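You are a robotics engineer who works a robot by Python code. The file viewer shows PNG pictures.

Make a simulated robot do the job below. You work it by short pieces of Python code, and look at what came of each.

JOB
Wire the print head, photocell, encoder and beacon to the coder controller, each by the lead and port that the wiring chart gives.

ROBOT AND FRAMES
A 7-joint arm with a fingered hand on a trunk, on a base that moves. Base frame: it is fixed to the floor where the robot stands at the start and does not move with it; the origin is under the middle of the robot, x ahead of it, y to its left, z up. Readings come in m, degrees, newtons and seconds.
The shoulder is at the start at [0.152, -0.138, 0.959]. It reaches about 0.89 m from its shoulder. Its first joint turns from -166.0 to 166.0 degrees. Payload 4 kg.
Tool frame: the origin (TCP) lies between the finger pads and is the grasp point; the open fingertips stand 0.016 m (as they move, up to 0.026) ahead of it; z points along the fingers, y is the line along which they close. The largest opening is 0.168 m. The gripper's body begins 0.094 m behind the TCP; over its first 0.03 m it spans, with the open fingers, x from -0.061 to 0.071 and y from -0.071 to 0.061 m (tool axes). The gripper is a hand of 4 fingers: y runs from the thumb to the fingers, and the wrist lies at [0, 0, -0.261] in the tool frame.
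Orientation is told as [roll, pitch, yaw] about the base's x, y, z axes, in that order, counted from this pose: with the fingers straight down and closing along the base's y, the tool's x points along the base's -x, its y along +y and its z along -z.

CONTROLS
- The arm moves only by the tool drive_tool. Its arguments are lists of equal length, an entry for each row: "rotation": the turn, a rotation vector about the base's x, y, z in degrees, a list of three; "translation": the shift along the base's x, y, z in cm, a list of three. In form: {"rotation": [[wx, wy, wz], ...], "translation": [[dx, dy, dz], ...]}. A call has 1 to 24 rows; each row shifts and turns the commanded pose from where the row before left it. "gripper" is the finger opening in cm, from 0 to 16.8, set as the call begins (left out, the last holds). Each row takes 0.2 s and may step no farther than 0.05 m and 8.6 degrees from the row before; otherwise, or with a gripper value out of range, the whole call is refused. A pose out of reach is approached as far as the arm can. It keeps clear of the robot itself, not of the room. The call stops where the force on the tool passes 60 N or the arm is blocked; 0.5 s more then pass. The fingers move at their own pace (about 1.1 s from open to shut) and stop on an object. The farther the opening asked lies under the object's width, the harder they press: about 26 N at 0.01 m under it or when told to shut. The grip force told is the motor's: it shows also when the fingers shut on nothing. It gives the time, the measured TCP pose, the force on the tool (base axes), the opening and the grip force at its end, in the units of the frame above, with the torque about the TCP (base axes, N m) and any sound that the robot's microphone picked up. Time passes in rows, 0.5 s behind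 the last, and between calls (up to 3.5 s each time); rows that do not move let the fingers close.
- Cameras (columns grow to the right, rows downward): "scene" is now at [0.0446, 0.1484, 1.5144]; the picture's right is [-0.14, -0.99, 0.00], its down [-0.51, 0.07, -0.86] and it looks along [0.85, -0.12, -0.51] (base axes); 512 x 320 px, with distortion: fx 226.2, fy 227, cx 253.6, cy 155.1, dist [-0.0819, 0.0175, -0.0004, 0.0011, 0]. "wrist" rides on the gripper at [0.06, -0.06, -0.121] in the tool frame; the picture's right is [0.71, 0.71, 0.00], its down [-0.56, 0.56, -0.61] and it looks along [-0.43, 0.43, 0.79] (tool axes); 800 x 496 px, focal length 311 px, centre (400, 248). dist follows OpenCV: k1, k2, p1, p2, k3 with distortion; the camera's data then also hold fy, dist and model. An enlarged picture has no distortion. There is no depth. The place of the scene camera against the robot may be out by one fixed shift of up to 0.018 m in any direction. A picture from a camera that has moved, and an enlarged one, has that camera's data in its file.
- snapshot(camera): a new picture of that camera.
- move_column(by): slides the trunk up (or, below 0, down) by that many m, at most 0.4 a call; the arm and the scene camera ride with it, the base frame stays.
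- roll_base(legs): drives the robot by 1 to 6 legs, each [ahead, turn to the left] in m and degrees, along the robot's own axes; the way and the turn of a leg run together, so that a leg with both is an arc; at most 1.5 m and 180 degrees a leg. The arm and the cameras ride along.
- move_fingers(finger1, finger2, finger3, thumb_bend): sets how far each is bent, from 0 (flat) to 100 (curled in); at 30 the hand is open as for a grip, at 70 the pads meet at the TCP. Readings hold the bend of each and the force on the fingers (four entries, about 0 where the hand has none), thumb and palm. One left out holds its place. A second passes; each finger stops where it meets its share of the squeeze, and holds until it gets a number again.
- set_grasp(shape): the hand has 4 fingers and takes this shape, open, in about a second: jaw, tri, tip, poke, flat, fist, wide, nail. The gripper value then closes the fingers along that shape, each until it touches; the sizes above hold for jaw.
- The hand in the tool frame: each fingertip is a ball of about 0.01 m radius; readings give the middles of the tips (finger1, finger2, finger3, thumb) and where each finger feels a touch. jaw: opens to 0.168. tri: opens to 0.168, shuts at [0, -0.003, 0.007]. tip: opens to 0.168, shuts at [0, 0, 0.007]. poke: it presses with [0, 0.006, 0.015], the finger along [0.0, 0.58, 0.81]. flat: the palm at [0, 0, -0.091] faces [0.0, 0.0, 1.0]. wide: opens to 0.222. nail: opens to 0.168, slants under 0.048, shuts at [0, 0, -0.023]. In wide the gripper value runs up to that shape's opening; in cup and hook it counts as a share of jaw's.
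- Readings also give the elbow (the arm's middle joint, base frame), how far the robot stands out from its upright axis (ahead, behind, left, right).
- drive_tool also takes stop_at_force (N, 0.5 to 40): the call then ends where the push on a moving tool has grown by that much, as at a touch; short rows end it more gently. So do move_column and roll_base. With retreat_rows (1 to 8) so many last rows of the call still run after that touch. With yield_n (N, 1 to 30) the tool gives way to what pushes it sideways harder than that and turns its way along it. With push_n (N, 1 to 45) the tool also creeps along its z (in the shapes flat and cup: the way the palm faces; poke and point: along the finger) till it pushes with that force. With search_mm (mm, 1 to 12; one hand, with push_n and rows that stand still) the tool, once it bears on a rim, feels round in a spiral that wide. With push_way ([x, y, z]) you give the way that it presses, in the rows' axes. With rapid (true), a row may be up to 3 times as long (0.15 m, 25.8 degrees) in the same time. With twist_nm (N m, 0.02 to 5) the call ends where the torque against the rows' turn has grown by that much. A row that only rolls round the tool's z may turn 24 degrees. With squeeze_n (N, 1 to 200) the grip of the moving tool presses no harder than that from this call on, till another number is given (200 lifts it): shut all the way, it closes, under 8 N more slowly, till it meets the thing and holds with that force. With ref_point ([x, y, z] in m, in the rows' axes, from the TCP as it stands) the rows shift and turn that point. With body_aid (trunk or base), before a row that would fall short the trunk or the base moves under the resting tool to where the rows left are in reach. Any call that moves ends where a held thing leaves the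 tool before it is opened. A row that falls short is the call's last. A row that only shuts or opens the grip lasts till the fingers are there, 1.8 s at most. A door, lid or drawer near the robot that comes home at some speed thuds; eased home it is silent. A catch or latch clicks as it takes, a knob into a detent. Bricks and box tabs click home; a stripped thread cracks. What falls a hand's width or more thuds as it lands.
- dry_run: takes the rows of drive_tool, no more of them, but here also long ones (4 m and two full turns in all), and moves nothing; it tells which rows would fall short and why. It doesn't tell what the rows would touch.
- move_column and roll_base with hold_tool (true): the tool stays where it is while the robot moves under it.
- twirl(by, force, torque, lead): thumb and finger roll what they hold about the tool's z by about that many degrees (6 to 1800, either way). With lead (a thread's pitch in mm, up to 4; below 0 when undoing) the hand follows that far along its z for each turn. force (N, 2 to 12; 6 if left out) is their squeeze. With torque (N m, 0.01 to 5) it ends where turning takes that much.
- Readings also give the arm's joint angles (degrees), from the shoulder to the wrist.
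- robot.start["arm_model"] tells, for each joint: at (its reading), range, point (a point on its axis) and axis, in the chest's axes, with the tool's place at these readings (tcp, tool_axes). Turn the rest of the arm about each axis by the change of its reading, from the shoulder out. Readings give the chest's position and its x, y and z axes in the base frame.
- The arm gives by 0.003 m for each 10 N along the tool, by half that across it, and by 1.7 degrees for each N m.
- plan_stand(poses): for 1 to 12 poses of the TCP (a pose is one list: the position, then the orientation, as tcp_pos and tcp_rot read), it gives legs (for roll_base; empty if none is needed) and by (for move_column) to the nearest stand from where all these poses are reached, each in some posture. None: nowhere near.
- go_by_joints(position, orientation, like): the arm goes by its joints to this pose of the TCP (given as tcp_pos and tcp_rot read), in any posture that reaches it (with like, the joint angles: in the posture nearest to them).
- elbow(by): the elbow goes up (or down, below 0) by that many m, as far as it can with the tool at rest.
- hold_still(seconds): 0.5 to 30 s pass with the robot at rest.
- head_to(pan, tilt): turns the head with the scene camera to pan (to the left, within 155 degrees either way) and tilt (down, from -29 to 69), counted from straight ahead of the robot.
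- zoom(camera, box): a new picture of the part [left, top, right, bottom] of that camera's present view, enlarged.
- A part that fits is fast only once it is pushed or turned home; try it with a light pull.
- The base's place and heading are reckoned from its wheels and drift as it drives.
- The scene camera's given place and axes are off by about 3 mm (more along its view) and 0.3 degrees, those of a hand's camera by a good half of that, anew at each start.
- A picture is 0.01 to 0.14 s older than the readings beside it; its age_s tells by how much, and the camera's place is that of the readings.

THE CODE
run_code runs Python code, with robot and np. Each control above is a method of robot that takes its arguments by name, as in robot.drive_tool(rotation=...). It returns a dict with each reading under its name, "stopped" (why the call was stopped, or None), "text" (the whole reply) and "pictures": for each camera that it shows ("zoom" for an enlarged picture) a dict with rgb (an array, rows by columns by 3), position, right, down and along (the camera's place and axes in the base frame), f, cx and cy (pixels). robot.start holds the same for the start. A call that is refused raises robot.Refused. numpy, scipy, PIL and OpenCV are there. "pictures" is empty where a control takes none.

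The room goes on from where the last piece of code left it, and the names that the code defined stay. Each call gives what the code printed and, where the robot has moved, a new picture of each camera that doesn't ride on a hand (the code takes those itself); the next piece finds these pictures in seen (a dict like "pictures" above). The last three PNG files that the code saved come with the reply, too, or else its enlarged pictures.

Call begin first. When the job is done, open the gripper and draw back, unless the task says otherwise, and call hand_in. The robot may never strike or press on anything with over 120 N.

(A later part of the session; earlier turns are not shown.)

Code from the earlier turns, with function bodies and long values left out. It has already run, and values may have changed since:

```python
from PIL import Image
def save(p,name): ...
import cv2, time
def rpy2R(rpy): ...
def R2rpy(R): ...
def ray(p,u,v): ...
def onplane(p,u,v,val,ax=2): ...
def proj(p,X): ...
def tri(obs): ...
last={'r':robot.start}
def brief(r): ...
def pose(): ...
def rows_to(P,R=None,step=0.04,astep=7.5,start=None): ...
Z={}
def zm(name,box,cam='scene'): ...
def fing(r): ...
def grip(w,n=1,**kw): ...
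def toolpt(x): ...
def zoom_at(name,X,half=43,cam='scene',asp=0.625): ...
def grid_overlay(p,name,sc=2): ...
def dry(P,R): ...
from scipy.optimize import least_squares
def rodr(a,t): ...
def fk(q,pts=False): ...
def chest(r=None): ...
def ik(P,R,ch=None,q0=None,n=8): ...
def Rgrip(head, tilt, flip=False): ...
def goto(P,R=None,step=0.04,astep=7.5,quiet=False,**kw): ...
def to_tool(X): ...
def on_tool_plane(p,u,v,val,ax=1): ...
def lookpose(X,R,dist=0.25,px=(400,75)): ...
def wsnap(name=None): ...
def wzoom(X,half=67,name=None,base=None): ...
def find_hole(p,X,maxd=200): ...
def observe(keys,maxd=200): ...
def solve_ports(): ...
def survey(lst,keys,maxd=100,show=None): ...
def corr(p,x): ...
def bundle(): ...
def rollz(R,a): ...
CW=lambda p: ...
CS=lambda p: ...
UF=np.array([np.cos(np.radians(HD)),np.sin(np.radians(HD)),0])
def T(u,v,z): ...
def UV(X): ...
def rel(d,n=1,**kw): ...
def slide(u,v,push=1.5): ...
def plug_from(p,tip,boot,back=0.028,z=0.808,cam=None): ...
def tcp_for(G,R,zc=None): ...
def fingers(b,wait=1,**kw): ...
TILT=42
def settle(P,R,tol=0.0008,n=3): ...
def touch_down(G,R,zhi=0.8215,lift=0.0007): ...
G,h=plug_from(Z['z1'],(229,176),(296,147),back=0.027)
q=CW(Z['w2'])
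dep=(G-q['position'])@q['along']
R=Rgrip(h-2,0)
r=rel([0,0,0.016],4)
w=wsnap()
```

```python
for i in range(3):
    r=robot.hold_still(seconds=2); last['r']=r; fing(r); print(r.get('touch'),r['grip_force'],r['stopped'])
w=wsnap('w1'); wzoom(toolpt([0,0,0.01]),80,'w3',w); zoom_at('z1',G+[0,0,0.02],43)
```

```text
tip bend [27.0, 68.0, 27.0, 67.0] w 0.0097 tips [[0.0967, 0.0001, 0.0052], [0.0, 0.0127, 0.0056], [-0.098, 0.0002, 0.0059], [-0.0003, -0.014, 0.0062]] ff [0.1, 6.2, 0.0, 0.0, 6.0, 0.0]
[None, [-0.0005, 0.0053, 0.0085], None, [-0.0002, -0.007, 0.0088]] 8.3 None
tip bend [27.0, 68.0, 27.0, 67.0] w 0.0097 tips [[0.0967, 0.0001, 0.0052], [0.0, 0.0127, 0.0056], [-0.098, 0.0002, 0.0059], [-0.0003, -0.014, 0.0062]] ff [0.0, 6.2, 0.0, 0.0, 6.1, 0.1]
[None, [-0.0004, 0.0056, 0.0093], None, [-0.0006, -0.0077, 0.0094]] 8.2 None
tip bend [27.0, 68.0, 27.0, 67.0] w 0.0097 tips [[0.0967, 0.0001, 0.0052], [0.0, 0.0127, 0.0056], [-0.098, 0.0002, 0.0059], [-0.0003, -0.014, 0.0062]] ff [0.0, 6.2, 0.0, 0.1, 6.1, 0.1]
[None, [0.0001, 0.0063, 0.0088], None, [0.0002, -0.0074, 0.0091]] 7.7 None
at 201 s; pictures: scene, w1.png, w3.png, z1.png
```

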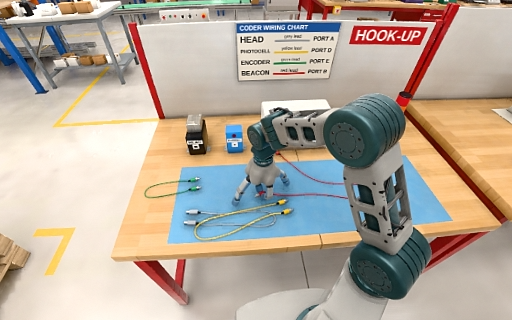

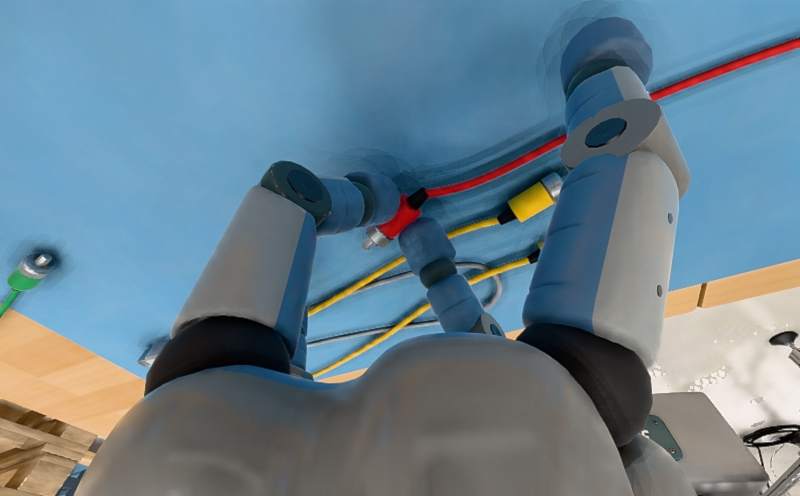

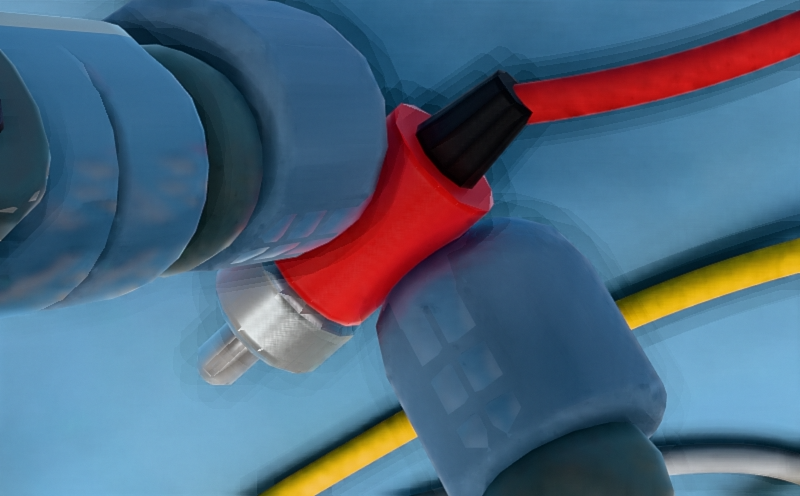

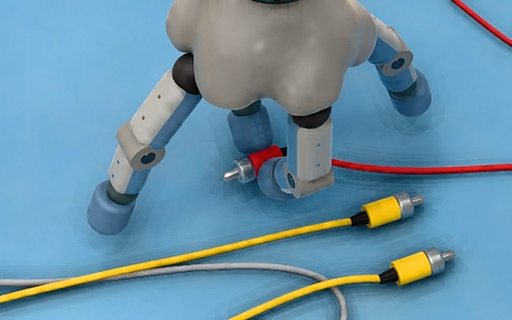

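```python
r=rel([0,0,0.04],4)
r=goto(T(-0.27,-0.1,0.88),Rgrip(40,0),step=0.02,astep=5); fing(r)
if not r['stopped']:
    r=goto(T(-0.28,-0.5,0.86),Rgrip(-60,0),step=0.02,astep=5); fing(r); print(r['joint angles'])
w=wsnap('w1')
```

```text
t 201.8 pos [0.7009, 0.0307, 0.873] rot [0.3, 0.0, 105.2] F [0.8, 0.2, 0.1] M [-0.02, -0.01, 0.01] w 0.0097 gf 7.9 stop None
t 205.1 pos [0.6376, -0.2321, 0.8795] rot [-0.6, 0.1, 39.6] F [0.0, -0.6, -0.7] M [0.01, -0.01, -0.02] w 0.0093 gf 4.9 stop None
tip bend [18.0, 68.0, 18.0, 67.0] w 0.0093 tips [[0.1091, 0.0001, -0.0013], [0.0, 0.0127, 0.0073], [-0.1087, 0.0, -0.0009], [-0.0003, -0.014, 0.0062]] ff [0.1, 3.8, 0.0, 0.0, 4.0, 0.0]
t 209.7 pos [0.5892, -0.6276, 0.8619] rot [0.1, -0.4, -59.6] F [0.0, 0.1, -0.3] M [-0.02, -0.02, 0.01] w 0.0094 gf 4.8 stop None
tip bend [18.0, 68.0, 18.0, 67.0] w 0.0094 tips [[0.1091, 0.0001, -0.0013], [0.0, 0.012, 0.0067], [-0.1087, 0.0, -0.0009], [-0.0003, -0.014, 0.0062]] ff [0.0, 3.7, 0.0, 0.0, 3.5, 0.1]
[64.1, -9.9, 57.0, 45.7, -0.4, 77.0, -89.0]
at 210 s; pictures: scene, w1.png
```

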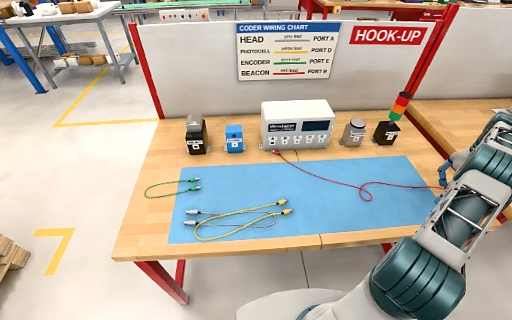

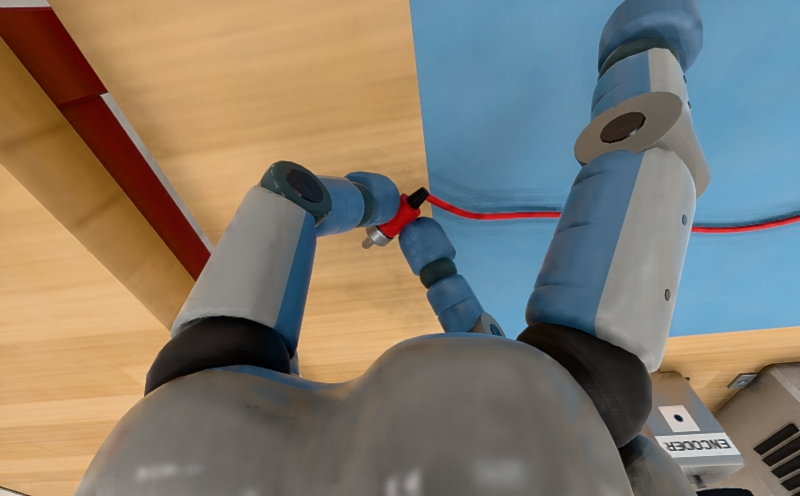

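```python
r=robot.head_to(pan=-22,tilt=48); last['r']=r
R=Rgrip(-80,0)
for P in (T(-0.31,-0.56,0.95),T(-0.33,-0.60,0.97)): print(dry(P,R))
r=goto(T(-0.31,-0.56,0.95),R,step=0.012,astep=4); fing(r); print(r['joint angles'])
zoom_at('z1',T(-0.15,-0.15,0.8),110)
```

```text
would fall short: row 2, 3 (row 2: the arm can't take that pose from this posture; short by 0.025 m and 5.0 degrees; no clear posture reaches the last pose from here; it does with the base 0.1 m ahead and 0.0 to the left; it does with the tool turned by [-9.0, -12.0, 0.0] degrees about the base axes; with body_aid the robot looks for a place from which the rows are in reach)
would fall short: row 2, 3, 4 (row 2: the arm can't take that pose from this posture; short by 0.03 m and 4.0 degrees; no clear posture reaches the last pose from here; it does with the base 0.3 m ahead and 0.0 to the left; it does with the tool turned by [-17.0, -25.0, 0.0] degrees about the base axes; with body_aid the robot looks for a place from which the rows are in reach)
t 212.4 pos [0.57, -0.6535, 0.9006] rot [0.3, 0.0, -68.8] F [0.1, 0.8, 0.2] M [0.0, 0.01, 0.01] w 0.0094 gf 5.1 stop None
!! MISS 0.0625 11.2 ['joint angles: [58.6, 0.2, 70.6, 12.7, 1.6, 96.6, -86.2]', "out of reach, approached as far as the arm can: row 5 (row 5: the arm can't take that pose from this posture; short by 0.006 m and 1.0 degrees)", "joints allow a turn about the tool's z of: [260.0, -80.0]"]
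tip bend [18.0, 68.0, 18.0, 67.0] w 0.0094 tips [[0.1091, 0.0001, -0.0013], [0.0, 0.012, 0.0067], [-0.1087, 0.0, -0.0009], [-0.0003, -0.014, 0.0062]] ff [0.1, 3.6, 0.1, 0.1, 3.6, 0.1]
[58.6, 0.2, 70.6, 12.7, 1.6, 96.6, -86.2]
at 212 s; pictures: scene, z1.png
```

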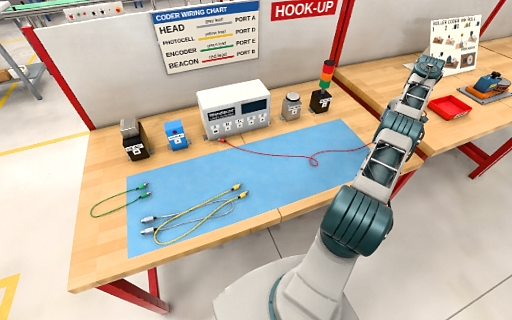

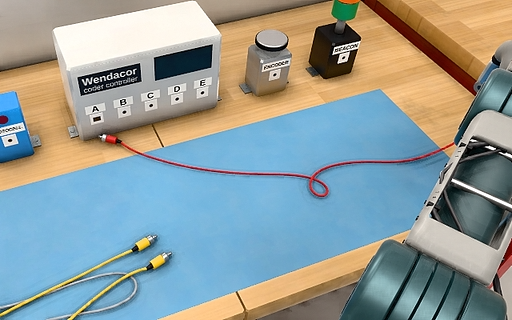

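```python
s=CS(seen['scene']); print('tray',UV(onplane(s,430,105,0.82)),UV(onplane(s,450,120,0.82)),'now',UV(pose()[0]))
R=Rgrip(-85,35); P=T(-0.33,-0.63,0.94); print(dry(P,R))
r=goto(pose()[0]+[0,0.0,0.02],R,step=0.012,astep=4); 
r=goto(P,R,step=0.008,astep=4); fing(r); print(r['joint angles'])
zoom_at('z1',T(-0.15,-0.15,0.8),110)
```

```text
tray [-0.15316646 -0.97759143  0.82      ] [-0.27812124 -0.97083412  0.82      ] now [-0.29388221 -0.52532837  0.9006    ]
every row is in reach
t 214.9 pos [0.5706, -0.6526, 0.9208] rot [0.0, -35.1, -85.0] F [0.4, 0.2, -0.9] M [-0.01, -0.01, 0.01] w 0.0094 gf 5.2 stop None
t 218.4 pos [0.5235, -0.7526, 0.9381] rot [-0.1, -34.9, -85.0] F [0.3, 0.0, -1.0] M [-0.01, -0.01, 0.01] w 0.0094 gf 5.6 stop None
tip bend [18.0, 68.0, 18.0, 67.0] w 0.0094 tips [[0.1091, 0.0001, -0.0013], [0.0, 0.012, 0.0067], [-0.1087, 0.0, -0.0009], [-0.0003, -0.014, 0.0062]] ff [0.0, 3.5, 0.0, 0.0, 3.5, 0.0]
[60.9, -1.3, 38.6, 72.0, 14.4, 35.3, -81.3]
at 218 s; pictures: scene, z1.png
```

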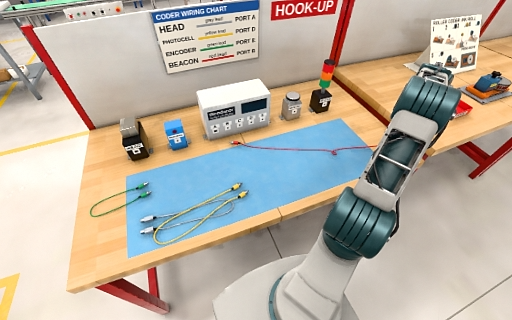

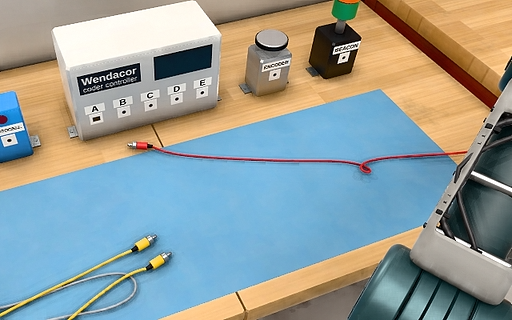

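```python
R=Rgrip(-85,40); P=T(-0.38,-0.68,0.94); print(dry(P,R))
r=goto(P,R,step=0.008,astep=4); fing(r)
zoom_at('z1',T(-0.15,-0.15,0.8),110)
r=goto(T(-0.27,-0.46,0.9),Rgrip(-70,20),step=0.015,astep=4); fing(r)
zoom_at('z2',T(-0.15,-0.15,0.8),110)
```

```text
every row is in reach
t 220.7 pos [0.4682, -0.8, 0.9399] rot [0.0, -39.8, -85.1] F [0.3, -1.2, -1.2] M [-0.06, 0.03, -0.01] w 0.0094 gf 5.3 stop None
tip bend [18.0, 68.0, 18.0, 67.0] w 0.0094 tips [[0.1091, 0.0001, -0.0013], [0.0, 0.012, 0.0067], [-0.1087, 0.0, -0.0009], [-0.0003, -0.014, 0.0062]] ff [0.1, 3.6, 0.1, 0.1, 3.5, 0.0]
t 224.5 pos [0.5996, -0.5884, 0.9018] rot [0.1, -20.0, -70.0] F [0.1, 0.5, -0.5] M [0.03, 0.01, 0.0] w 0.0094 gf 5.0 stop None
tip bend [18.0, 68.0, 18.0, 67.0] w 0.0094 tips [[0.1091, 0.0001, -0.0013], [0.0, 0.012, 0.0067], [-0.1087, 0.0, -0.0009], [-0.0003, -0.014, 0.0062]] ff [0.0, 3.6, 0.0, 0.0, 3.4, 0.0]
at 224 s; pictures: scene, z1.png, z2.png
```

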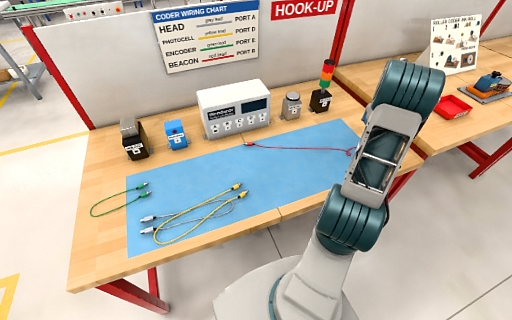

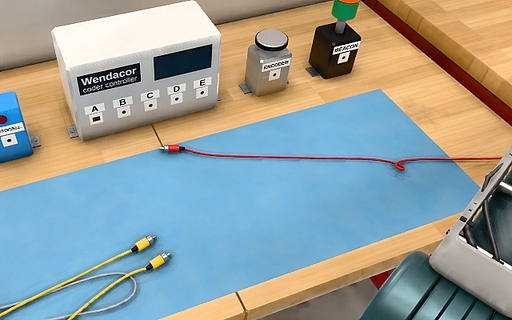

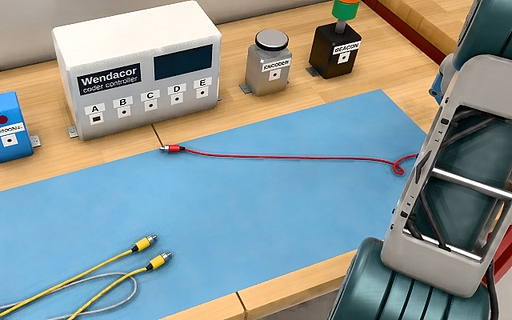

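```python
R=Rgrip(-45,0)
r=goto(T(-0.27,-0.43,0.86),R,step=0.015,astep=4)
r=goto(T(-0.27,-0.43,0.826),R,step=0.012)
r=rel([0,0,-0.012],8,stop_at_force=1.5); print(r['finger forces'])
r=grip(2.6,4); fing(r)
r=robot.hold_still(seconds=1.5); last['r']=r
w=wsnap('w1')
r=rel([0,0,0.08],4)
w=wsnap('w2')
```

```text
t 226.6 pos [0.6054, -0.5642, 0.8594] rot [0.2, -0.1, -44.7] F [0.2, 0.1, 0.1] M [0.0, 0.0, -0.02] w 0.0094 gf 4.6 stop None
t 227.6 pos [0.6044, -0.5607, 0.8275] rot [0.2, -0.2, -45.3] F [0.5, -0.5, -0.2] M [0.02, 0.02, -0.01] w 0.0094 gf 5.2 stop None
t 229.7 pos [0.6039, -0.5629, 0.8186] rot [0.2, -0.2, -45.3] F [-1.0, -0.4, 0.5] M [0.0, 0.02, -0.02] w 0.0097 gf 4.7 stop stopped in row 8: the force on the tool changed by as much as was asked; the commanded pose now lies on the row's line, as far along as the tool got
[0.0, 3.8, 0.0, 0.0, 3.6, 0.1]
tip bend [4.0, 64.0, 5.0, 63.0] w 0.0271 tips [[0.1232, -0.0002, -0.0129], [0.0008, 0.0215, 0.0055], [-0.1245, 0.0002, -0.0125], [0.0002, -0.0229, 0.0066]] ff [0.0, 0.1, 0.1, 0.1, 0.0, 0.0]
t 234.5 pos [0.6042, -0.5615, 0.9001] rot [0.2, -0.2, -45.3] F [-0.4, -0.9, 0.2] M [0.02, -0.01, 0.02] w 0.0279 gf 0.0 stop None
at 235 s; pictures: scene, w1.png, w2.png
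```

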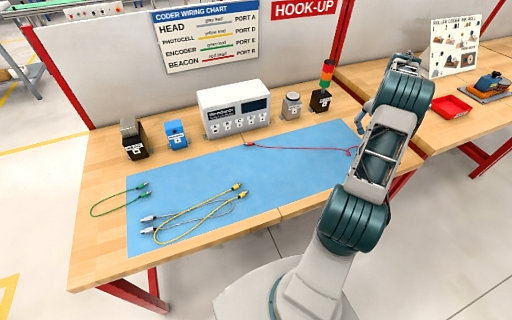

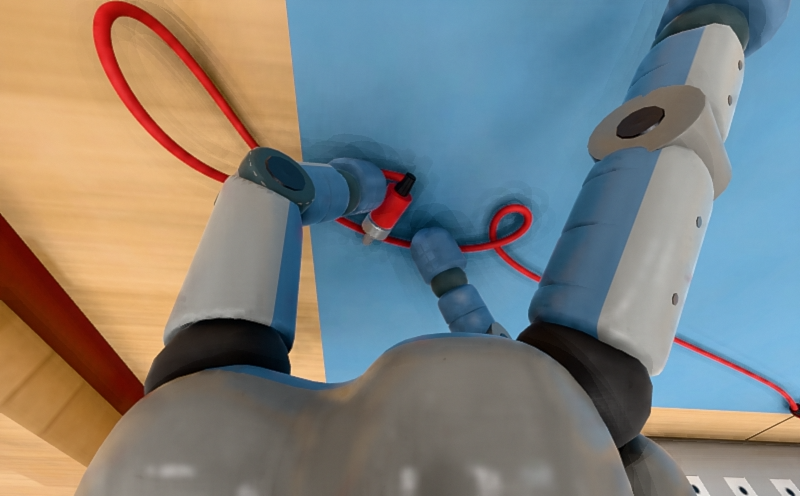

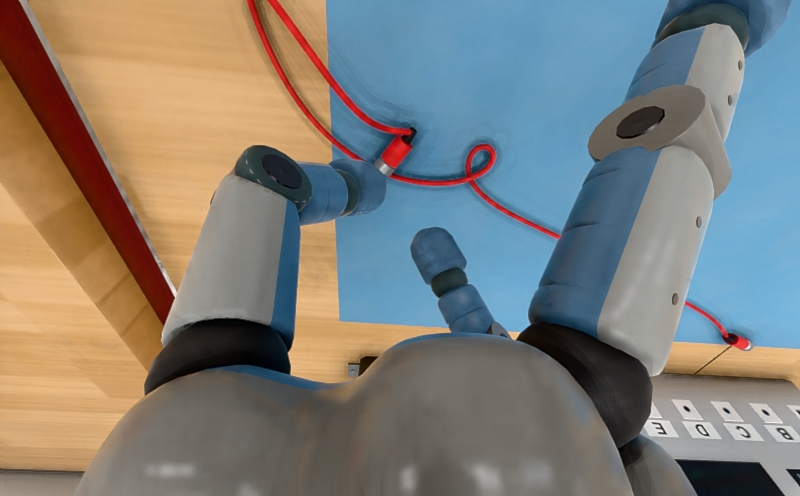

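```python
r=goto(T(-0.25,-0.25,0.96),Rgrip(0,10)); 
def curl():
    robot.move_fingers(finger2=50,thumb_bend=50,finger1=100,finger3=45); robot.hold_still(seconds=3)
    robot.move_fingers(finger3=100); r=robot.hold_still(seconds=3); last['r']=r; fing(r)
curl()
r=robot.head_to(pan=-8,tilt=47); last['r']=r
fingers(60,0); fingers(62,0); fingers(64)
zoom_at('z1',T(-0.085,-0.01,0.8),43)
```

```text
t 236.6 pos [0.6392, -0.3824, 0.9581] rot [-0.5, -9.7, 0.0] F [-0.1, -0.5, -0.3] M [-0.01, -0.04, 0.02] w 0.0279 gf 0.1 stop None
fingers bend [78.0, 50.0, 58.0, 50.0] w 0.038 tips [[-0.009, 0.0, -0.0038], [0.0004, 0.0502, 0.0071], [-0.0327, 0.0, 0.0133], [-0.0001, -0.051, 0.0073]] ff [0.1, 0.1, 0.0, 0.1, 0.1, 0.1]
fingers bend [81.0, 54.0, 63.0, 58.0] w 0.0255 tips [[-0.0138, 0.0001, -0.0099], [0.0002, 0.0415, 0.0083], [-0.0215, -0.0001, 0.0106], [0.0006, -0.0346, 0.007]] ff [0.0, 0.0, 0.0, 0.1, 0.1, 0.0]
fingers bend [81.0, 60.0, 63.0, 62.0] w 0.0195 tips [[-0.0138, 0.0001, -0.0099], [-0.0001, 0.0304, 0.0073], [-0.0215, -0.0001, 0.0106], [0.0002, -0.0274, 0.0072]] ff [0.0, 0.0, 0.0, 0.0, 0.0, 0.1]
fingers bend [81.0, 64.0, 63.0, 64.0] w 0.0158 tips [[-0.0138, 0.0001, -0.0099], [0.0008, 0.022, 0.0071], [-0.0215, -0.0001, 0.0106], [-0.0001, -0.0219, 0.007]] ff [0.0, 0.1, 0.1, 0.0, 0.0, 0.1]
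at 251 s; pictures: scene, z1.png
```

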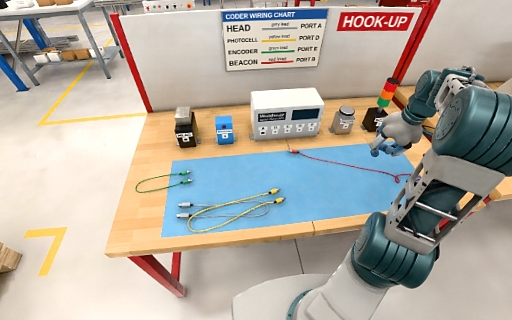

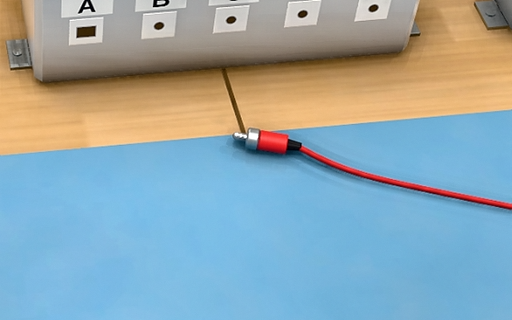

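```python
r=rel([0,0,0],1,squeeze_n=200)
def curl():
    r=robot.move_fingers(finger2=50,thumb_bend=50,finger3=40)
    for i in range(8):
        r=robot.move_fingers(finger1=100); print(r['bend'],end=' ')
        if r['bend'][0]>=99: break
    prev=-1
    for i in range(8):
        r=robot.move_fingers(finger3=100); print(r['bend'],end=' ')
        if r['bend'][2]>=88 or (r['bend'][2]==prev): break
        prev=r['bend'][2]
    r=robot.hold_still(seconds=2); last['r']=r; print(); fing(r)
curl()
```

```text
t 251.1 pos [0.6392, -0.3825, 0.9579] rot [-0.5, -9.7, 0.0] F [0.5, -0.5, 0.2] M [-0.03, -0.01, -0.01] w 0.0158 gf 0.0 stop None
[97.0, 50.0, 40.0, 50.0] [100.0, 50.0, 40.0, 50.0] [100.0, 50.0, 62.0, 50.0] [100.0, 50.0, 85.0, 50.0] [100.0, 50.0, 88.0, 50.0] 
fingers bend [100.0, 50.0, 88.0, 50.0] w 0.0693 tips [[-0.0229, 0.0, -0.0559], [-0.0002, 0.0516, 0.0069], [0.016, 0.001, -0.03], [0.0001, -0.0515, 0.007]] ff [0.1, 0.0, 0.0, 0.0, 0.0, 0.0]
at 260 s; pictures: scene
```

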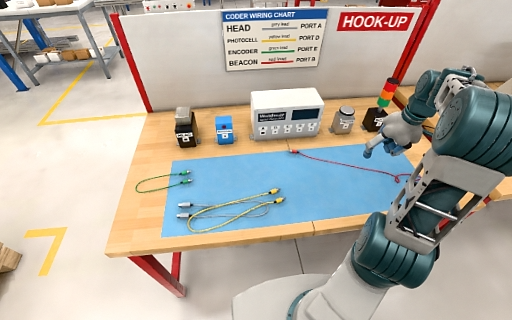

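```python
G,h=plug_from(Z['z1'],(233,136),(301,147),back=0.027)
fingers(58,0); fingers(62,0); fingers(64)
R=Rgrip(h,TILT); print(dry(tcp_for(G,R,0.9),R))
r=goto(tcp_for(G-UF*0.05,R,0.93),R); r=goto(tcp_for(G,R,0.865),R,step=0.02)
w=wsnap('w1'); q=wzoom(G,80,'w2',w); print(proj(CW(q),G)); zoom_at('z1',G+[0,0,0.03],50)
```

```text
len 0.047 grip [ 0.8306 -0.1668  0.808 ] uv [-0.083 -0.015  0.808] head 64.4
fingers bend [100.0, 57.0, 88.0, 57.0] w 0.0615 tips [[-0.0229, 0.0, -0.0559], [-0.0002, 0.037, 0.007], [0.016, 0.001, -0.03], [0.0002, -0.0367, 0.0067]] ff [0.0, 0.1, 0.0, 0.1, 0.1, 0.0]
fingers bend [100.0, 62.0, 88.0, 62.0] w 0.0569 tips [[-0.0229, 0.0, -0.0559], [0.0001, 0.0265, 0.0064], [0.016, 0.001, -0.03], [0.0006, -0.0262, 0.0065]] ff [0.0, 0.0, 0.1, 0.0, 0.0, 0.0]
fingers bend [100.0, 64.0, 88.0, 64.0] w 0.0554 tips [[-0.0229, 0.0, -0.0559], [-0.0003, 0.0218, 0.007], [0.016, 0.001, -0.03], [-0.0004, -0.0221, 0.0071]] ff [0.1, 0.0, 0.0, 0.0, 0.1, 0.1]
every row is in reach
t 266.3 pos [0.7839, -0.1664, 0.9369] rot [0.0, -42.1, 64.9] F [0.0, 0.3, -0.5] M [-0.02, -0.03, 0.0] w 0.0554 gf 0.0 stop None
t 267.7 pos [0.8271, -0.1694, 0.8712] rot [0.4, -42.3, 64.2] F [0.3, 0.0, 0.2] M [-0.01, -0.01, -0.02] w 0.0554 gf 0.2 stop None
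[392.32215352 227.46125274]
at 268 s; pictures: scene, w1.png, w2.png, z1.png
```

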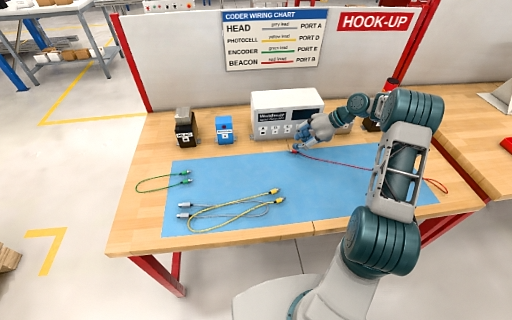

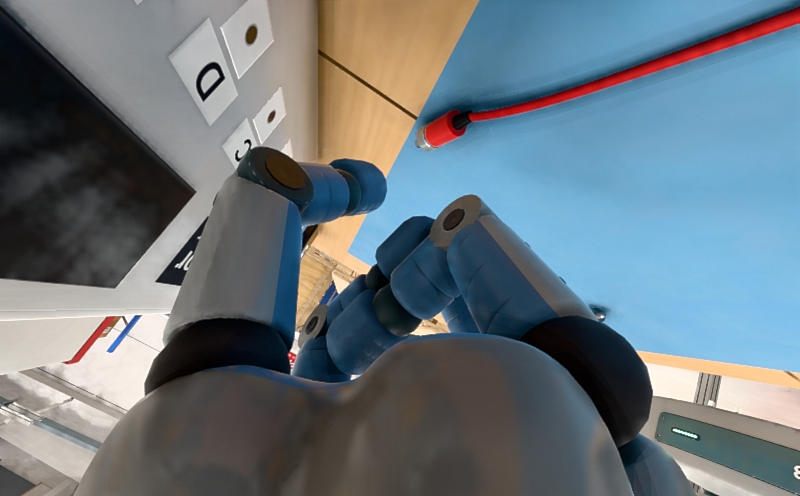

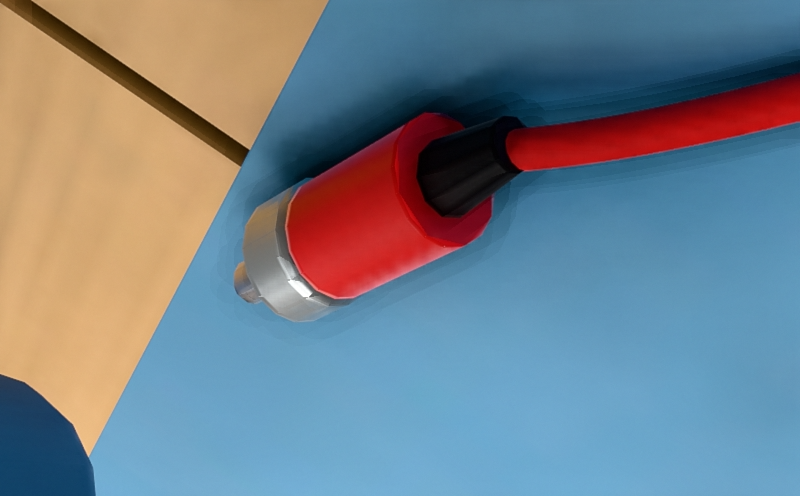

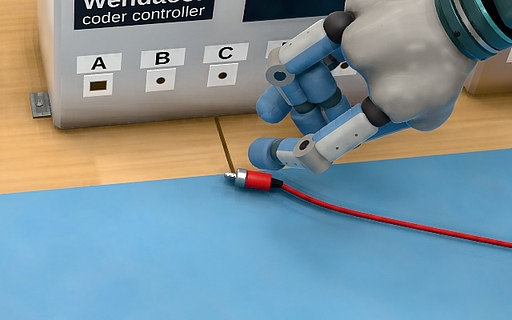

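```python
r=touch_down(G,R)
for b in (66,68,70,71,72):
    r=fingers(b,0); print('   ',r.get('touch'),r['grip_force'],r['force'],r['tcp_pos'])
w=wsnap(); wzoom(G,80,'w2',w); zoom_at('z1',G+[0,0,0.02],43)
r=rel([0,0,0.012],6); fing(r); print(r.get('touch'),r['grip_force'])
w=wsnap(); wzoom(toolpt([0,0,0.012]),80,'w3',w)
```

```text
t 270.4 pos [0.8286, -0.1712, 0.8272] rot [0.3, -42.3, 64.2] F [-0.8, 0.2, 0.7] M [-0.03, -0.02, 0.03] w 0.0554 gf 0.0 stop None
t 273.0 pos [0.8293, -0.1718, 0.8168] rot [0.3, -42.3, 64.2] F [-0.6, 0.3, 0.8] M [-0.01, -0.02, 0.0] w 0.0554 gf 0.2 stop stopped in row 10: the force on the tool changed by as much as was asked; the commanded pose now lies on the row's line, as far along as the tool got
[0.1, 0.0, 0.0, 0.1, 0.5, 0.1] [None, None, None, [0.0067, -0.0227, 0.0182]]
tips z 0.8127 0.8117 mid err [ 0.0007 -0.0009  0.0042]
fingers bend [100.0, 66.0, 88.0, 65.0] w 0.0545 tips [[-0.0229, 0.0, -0.0559], [0.0004, 0.0171, 0.0068], [0.016, 0.001, -0.03], [0.0, -0.0192, 0.006]] ff [0.0, 0.2, 0.0, 0.2, 0.1, 0.0]
    None 0.0 [-0.2, 0.2, -0.6] [0.8293, -0.1717, 0.8167]
fingers bend [100.0, 69.0, 88.0, 66.0] w 0.0522 tips [[-0.0229, 0.0, -0.0559], [0.0005, 0.0117, 0.006], [0.016, 0.001, -0.03], [-0.0003, -0.0146, 0.0053]] ff [0.0, 2.5, 0.1, 0.0, 2.6, 0.0]
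    [None, [0.0015, 0.0047, 0.0079], None, [0.0013, -0.0081, 0.008]] 2.1 [-0.5, -0.2, 0.1] [0.8291, -0.1717, 0.8165]
fingers bend [100.0, 68.0, 88.0, 70.0] w 0.0546 tips [[-0.0229, 0.0, -0.0559], [-0.0002, 0.0116, 0.0092], [0.016, 0.001, -0.03], [0.0002, -0.013, 0.0076]] ff [0.1, 8.3, 0.1, 0.0, 7.2, 0.2]
    [None, [0.0022, 0.0059, 0.0113], None, [0.0025, -0.006, 0.0117]] 8.0 [-1.4, 0.0, 6.1] [0.8297, -0.1723, 0.8197]
fingers bend [100.0, 66.0, 88.0, 75.0] w 0.048 tips [[-0.0229, 0.0, -0.0559], [-0.0002, 0.0169, 0.009], [0.016, 0.001, -0.03], [-0.0001, -0.0027, 0.0023]] ff [0.0, 11.1, 0.0, 0.1, 12.9, 0.0]
    [None, [0.0023, 0.011, 0.0113], None, [0.0027, -0.001, 0.0116]] 12.9 [1.2, -0.4, 7.8] [0.8299, -0.1738, 0.8204]
fingers bend [100.0, 70.0, 88.0, 74.0] w 0.05 tips [[-0.0229, 0.0, -0.0559], [0.0001, 0.0092, 0.0062], [0.016, 0.001, -0.03], [0.0002, -0.0063, 0.004]] ff [0.0, 13.4, 0.1, 0.0, 14.9, 0.0]
    [None, [0.0042, 0.0056, 0.0102], None, [0.0042, -0.0045, 0.0135]] 14.0 [3.8, 0.0, 12.2] [0.8319, -0.1743, 0.8225]
t 281.4 pos [0.8283, -0.1712, 0.8259] rot [0.1, -42.3, 64.2] F [0.0, -0.1, 0.5] M [-0.01, 0.01, -0.02] w 0.0514 gf 0.0 stop stopped in row 6: the held thing left the tool; the commanded pose is now the measured one
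fingers bend [100.0, 71.0, 88.0, 71.0] w 0.0514 tips [[-0.0229, 0.0, -0.0559], [0.0001, 0.007, 0.0053], [0.016, 0.001, -0.03], [0.0006, -0.0081, 0.0055]] ff [0.0, 0.0, 0.1, 0.0, 0.0, 0.0]
None 0.0
at 282 s; pictures: scene, w2.png, z1.png, w3.png
```

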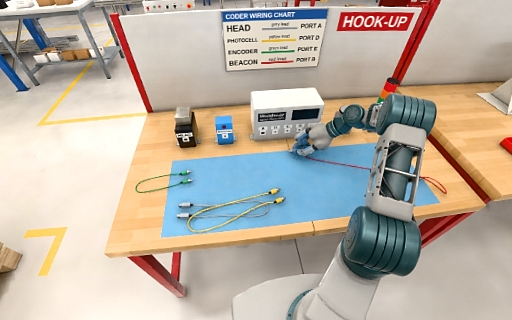

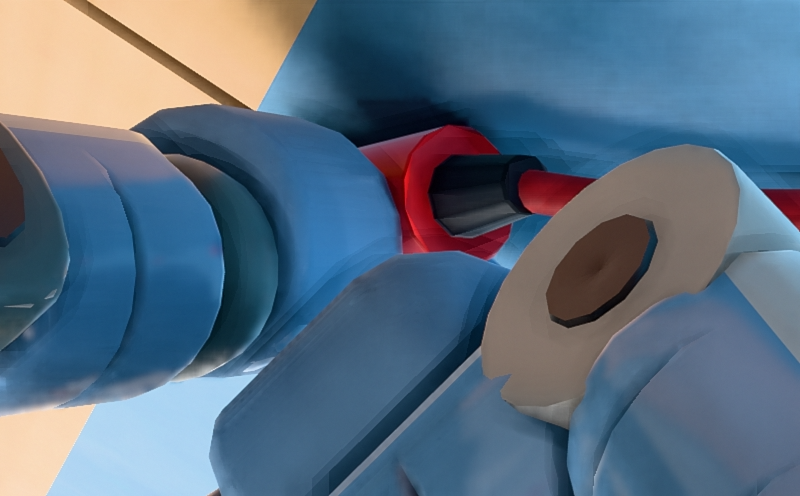

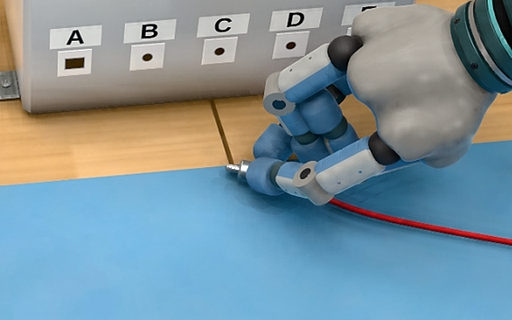

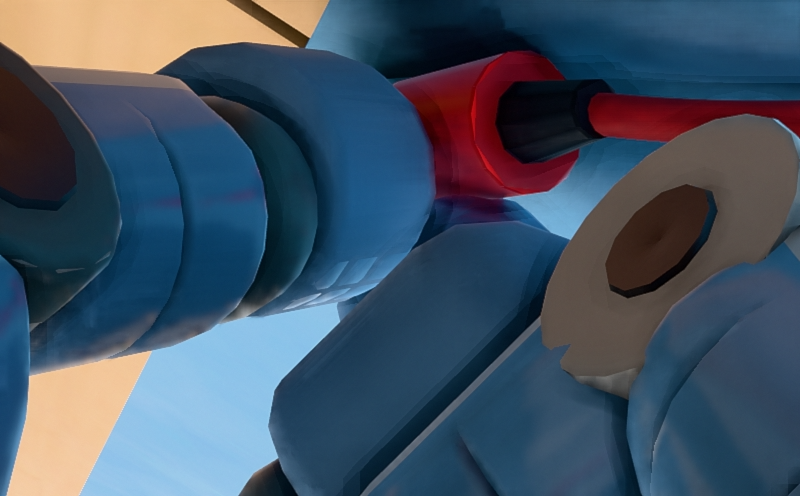

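```python
r=rel([0,0,0.035],3)
fingers(62,0); fingers(64)
w=wsnap(); q=wzoom(G,80,'w2',w); zoom_at('z1',G+[0,0,0.01],43); print(proj(CW(q),G))
```

```text
t 283.1 pos [0.8303, -0.1701, 0.8616] rot [0.0, -42.3, 64.3] F [0.1, 0.6, -0.5] M [0.0, 0.03, 0.0] w 0.0517 gf 0.0 stop None
fingers bend [100.0, 63.0, 88.0, 62.0] w 0.0567 tips [[-0.0229, 0.0, -0.0559], [-0.0005, 0.0256, 0.006], [0.016, 0.001, -0.03], [-0.0002, -0.0261, 0.0066]] ff [0.1, 0.0, 0.1, 0.0, 0.0, 0.0]
fingers bend [100.0, 64.0, 88.0, 64.0] w 0.0556 tips [[-0.0229, 0.0, -0.0559], [0.0002, 0.022, 0.0069], [0.016, 0.001, -0.03], [0.0006, -0.0222, 0.0068]] ff [0.0, 0.0, 0.0, 0.0, 0.1, 0.0]
[392.19495118 225.93816547]
at 286 s; pictures: scene, w2.png, z1.png
```

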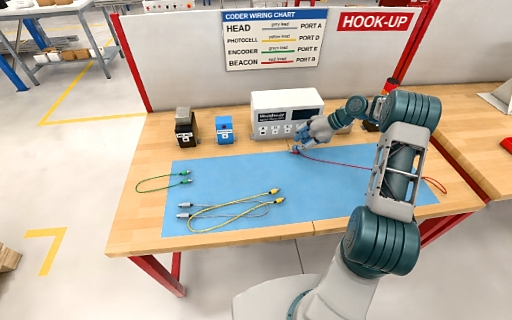

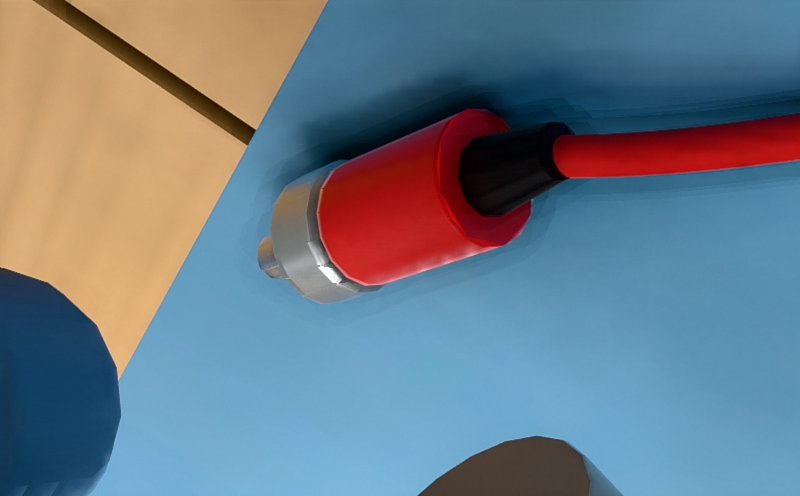

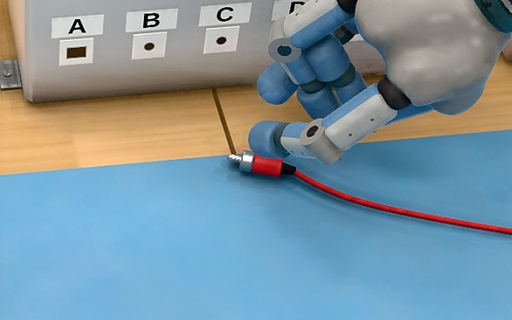

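```python
G,h=plug_from(Z['z1'],(229,157),(295,171),back=0.028)
print(onplane(CW(Z['w2']),484,178,0.807),onplane(CW(Z['w2']),558,153,0.807),onplane(CW(Z['w2']),272,258,0.807))
R=Rgrip(h,TILT)
r=touch_down(G,R)
for b in (66,67,68):
    r=fingers(b,0); print('   ',r.get('touch'),r['grip_force'],r['force'],r['tcp_pos'])
r=rel([0,0,0.012],6); fing(r); print(r.get('touch'),r['grip_force'])
w=wsnap(); wzoom(toolpt([0,0,0.012]),80,'w3',w); zoom_at('z1',G+[0,0,0.02],43)
```

```text
len 0.046 grip [ 0.8276 -0.1702  0.808 ] uv [-0.086 -0.019  0.808] head 60.5
[ 0.82492764 -0.18012986  0.807     ] [ 0.82022711 -0.18879824  0.807     ] [ 0.84141181 -0.14741236  0.807     ]
t 288.6 pos [0.8243, -0.1735, 0.8264] rot [0.0, -42.0, 60.7] F [-0.5, 0.2, -0.1] M [0.03, -0.04, -0.01] w 0.0556 gf 0.1 stop None
t 291.4 pos [0.8252, -0.1768, 0.8172] rot [0.0, -42.0, 60.7] F [-0.2, 0.4, 0.4] M [-0.01, -0.04, -0.04] w 0.0556 gf 0.5 stop stopped in row 10: the force on the tool changed by as much as was asked; the commanded pose now lies on the row's line, as far along as the tool got
[0.0, 0.2, 0.0, 0.1, 0.4, 0.1] [None, None, None, [0.0058, -0.0226, 0.0176]]
tips z 0.8119 0.8117 mid err [-0.0002 -0.0029  0.0038]
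fingers bend [100.0, 66.0, 88.0, 65.0] w 0.0546 tips [[-0.0229, 0.0, -0.0559], [0.0004, 0.0169, 0.0071], [0.016, 0.001, -0.03], [0.0006, -0.0196, 0.0061]] ff [0.0, 0.6, 0.0, 0.0, 0.0, 0.1]
    [None, [0.006, 0.018, 0.0175], None, None] 0.0 [-0.8, -0.7, 0.3] [0.8251, -0.1768, 0.8173]
fingers bend [100.0, 68.0, 88.0, 67.0] w 0.054 tips [[-0.0229, 0.0, -0.0559], [-0.0005, 0.0153, 0.0062], [0.016, 0.001, -0.03], [0.0002, -0.0145, 0.0075]] ff [0.0, 0.2, 0.0, 0.1, 1.2, 0.0]
    [None, None, None, [0.0055, -0.0135, 0.0143]] 0.7 [0.4, 0.1, 0.3] [0.8252, -0.177, 0.8174]
fingers bend [100.0, 66.0, 88.0, 69.0] w 0.0519 tips [[-0.0229, 0.0, -0.0559], [-0.0003, 0.0183, 0.0071], [0.016, 0.001, -0.03], [0.0002, -0.0101, 0.0066]] ff [0.1, 2.6, 0.0, 0.0, 1.4, 0.0]
    [None, [0.0035, 0.0157, 0.0142], None, [0.0016, -0.0035, 0.0085]] 1.8 [0.7, -0.6, 2.2] [0.8252, -0.1771, 0.8176]
t 297.6 pos [0.8252, -0.1775, 0.827] rot [0.0, -42.0, 60.7] F [1.1, -0.3, 0.3] M [0.02, 0.02, 0.0] w 0.0532 gf 0.1 stop None
fingers bend [100.0, 68.0, 88.0, 68.0] w 0.0532 tips [[-0.0229, 0.0, -0.0559], [-0.0002, 0.0147, 0.0077], [0.016, 0.001, -0.03], [0.0, -0.0144, 0.0066]] ff [0.0, 0.0, 0.1, 0.1, 0.0, 0.1]
None 0.1
at 298 s; pictures: scene, w3.png, z1.png
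```

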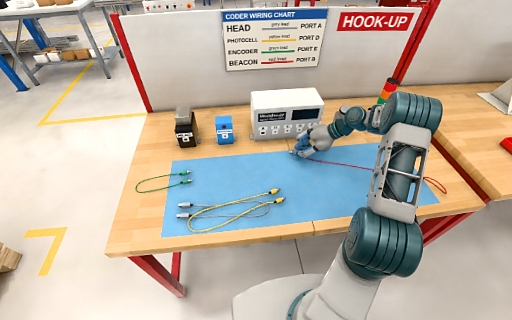

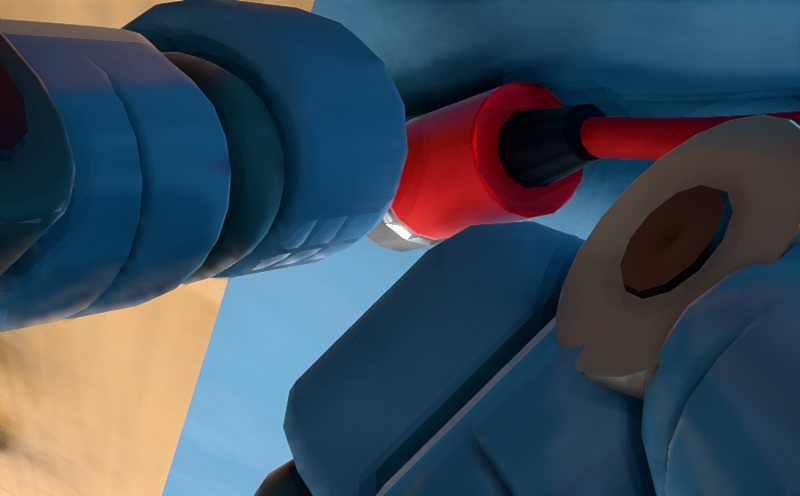

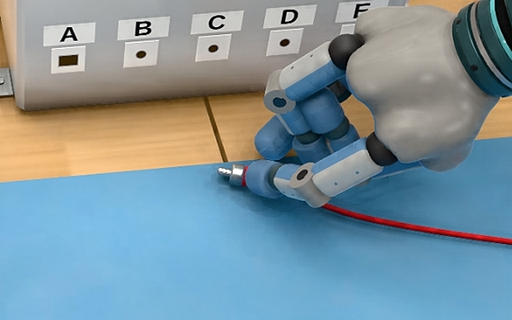

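```python
r=rel([0,0,0.03],3)
fingers(62,0); fingers(64)
w=wsnap(); q=wzoom(G,80,'w2',w); zoom_at('z1',G+[0,0,0.01],43); print(proj(CW(q),G))
```

```text
t 298.6 pos [0.8243, -0.1794, 0.8582] rot [-0.1, -42.0, 60.7] F [-0.3, -0.3, -0.4] M [0.01, 0.0, 0.01] w 0.0532 gf 0.1 stop None
fingers bend [100.0, 62.0, 88.0, 62.0] w 0.0571 tips [[-0.0229, 0.0, -0.0559], [0.0003, 0.0255, 0.0067], [0.016, 0.001, -0.03], [-0.0004, -0.026, 0.0066]] ff [0.0, 0.0, 0.0, 0.0, 0.0, 0.0]
fingers bend [100.0, 64.0, 88.0, 64.0] w 0.0557 tips [[-0.0229, 0.0, -0.0559], [0.0003, 0.0219, 0.0067], [0.016, 0.001, -0.03], [0.0001, -0.0232, 0.0063]] ff [0.0, 0.0, 0.0, 0.0, 0.1, 0.0]
[392.98705429 225.95837816]
at 301 s; pictures: scene, w2.png, z1.png
```

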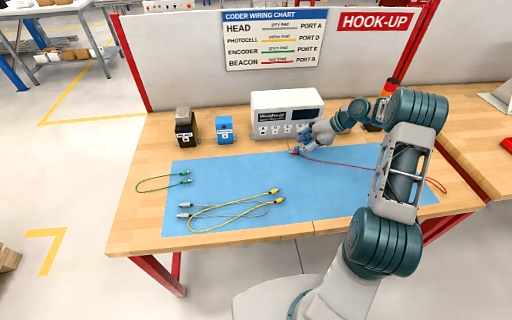

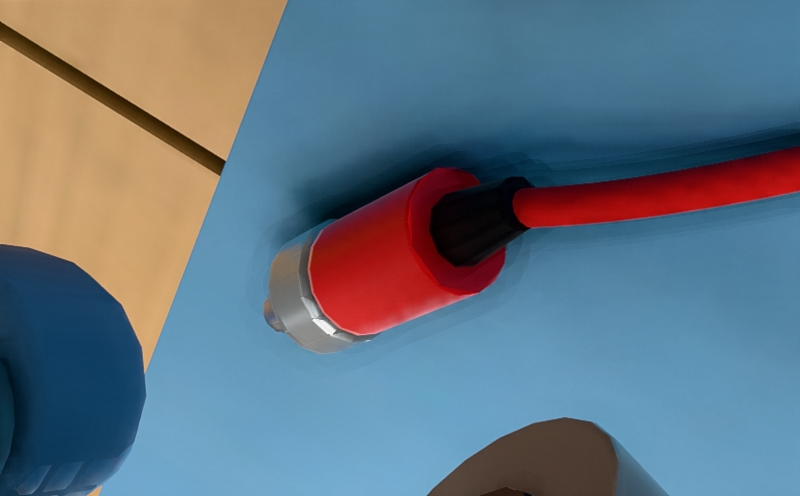

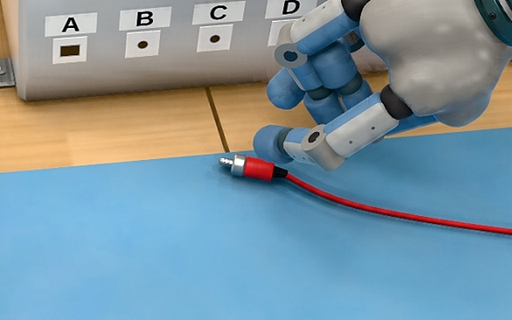

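```python
def cmask(p,col):
    h=cv2.cvtColor(np.ascontiguousarray(p['rgb']).astype(np.uint8),cv2.COLOR_RGB2HSV).astype(int); H,S,V=h[...,0],h[...,1],h[...,2]
    if col=='r': m=((H<8)|(H>168))&(S>140)&(V>45)
    if col=='y': m=(H>20)&(H<36)&(S>150)&(V>70)
    if col=='g': m=(H>55)&(H<88)&(S>110)&(V>35)
    return m.astype(np.uint8)
def axis_of(h,el=0): 
    h=np.radians(h);el=np.radians(el); return np.array([np.cos(h)*np.cos(el),np.sin(h)*np.cos(el),np.sin(el)])
def ring(c,a,r,n=24):
    e1=np.cross(a,[0.01,0.02,1]); e1/=np.linalg.norm(e1); e2=np.cross(a,e1); t=np.linspace(0,2*np.pi,n,endpoint=False)
    return c+r*(np.outer(np.cos(t),e1)+np.outer(np.sin(t),e2))
def projn(p,X):
    X=np.asarray(X)-p['position']; z=X@p['along']; return np.c_[p['cx']+p['f']*(X@p['right'])/z,p['cy']+p['f']*(X@p['down'])/z]
DIRS=np.c_[np.cos(np.linspace(0,2*np.pi,36,endpoint=False)),np.sin(np.linspace(0,2*np.pi,36,endpoint=False))]
def cam_of(p): return CS(p) if p['rgb'].shape[1]==512 else CW(p)
def body_pts(p,col,C0):
    q=cam_of(p); px=q['f']/((C0-q['position'])@q['along'])*0.001
    m=cmask(p,col); k=int(5.5*px)|1; big=cv2.morphologyEx(cv2.morphologyEx(m,cv2.MORPH_CLOSE,np.ones((3,3))),cv2.MORPH_OPEN,cv2.getStructuringElement(2,(k,k)))
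    n,lab,st,cen=cv2.connectedComponentsWithStats(big); uv=proj(q,C0)
    i=1+np.argmin(np.linalg.norm(cen[1:]-uv,axis=1))
    k=int(3*px)|1; reg=cv2.dilate((lab==i).astype(np.uint8),cv2.getStructuringElement(2,(k,k)))&m
    return q,np.argwhere(reg)[:,::-1].astype(float),px
def fit_flat(ps,col,C0,h0,z=0.807,free_z=False):
    D=[body_pts(p,col,np.asarray(C0)) for p in ps]; S=[(d[1]@DIRS.T).max(0)+0.5 for d in D]
    def f(x):
        a=axis_of(x[2]*1000); c=np.array([x[0],x[1],z+x[3]]); X=np.r_[ring(c+a*0.01,a,0.007),ring(c-a*0.01,a,0.007)]
        return np.concatenate([((projn(d[0],X)@DIRS.T).max(0)-s)/d[2] for d,s in zip(D,S)]+[[x[3]*(100 if free_z else 1e5)]])
    o=least_squares(f,[C0[0],C0[1],h0/1000,0],loss='soft_l1',f_scale=0.3,x_scale=0.001)
    C=np.array([o.x[0],o.x[1],z+o.x[3]]); print('fit',C.round(4),round(o.x[2]*1000,1),'rms mm',np.sqrt(np.mean(o.fun**2)).round(2)); return C,o.x[2]*1000
def draw_round(p,C,a,name,sc=1):
    q=cam_of(p); im=np.ascontiguousarray(p['rgb']).astype(np.uint8).copy()
    if sc!=1: im=cv2.resize(im,None,fx=sc,fy=sc,interpolation=cv2.INTER_CUBIC)
    for s,r_ in [(0.027,0.0025),(0.017,0.007),(0.01,0.007),(-0.01,0.007),(-0.02,0.0028)]:
        cv2.polylines(im,[((projn(q,ring(C+a*s,a,r_))+0.5)*sc-0.5).round().astype(np.int32)],True,(255,255,255),1)
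    Image.fromarray(im).save(name)
fit_flat([Z['w2']],'r',G,h); fit_flat([Z['z1']],'r',G,h); fit_flat([Z['z1'],Z['w2']],'r',G,h,free_z=True)
C,h=fit_flat([Z['z1'],Z['w2']],'r',G,h); draw_round(Z['w2'],C,axis_of(h),'o1.png'); draw_round(Z['z1'],C,axis_of(h),'o2.png',2)
```

```text
fit [ 0.8268 -0.16    0.807 ] 68.9 rms mm 1.6
fit [ 0.8247 -0.167   0.807 ] 65.7 rms mm 0.94
fit [ 0.8249 -0.1667  0.8078] 65.8 rms mm 2.04
fit [ 0.8251 -0.1661  0.807 ] 66.1 rms mm 2.1
at 301 s; pictures: o1.png, o2.png
```

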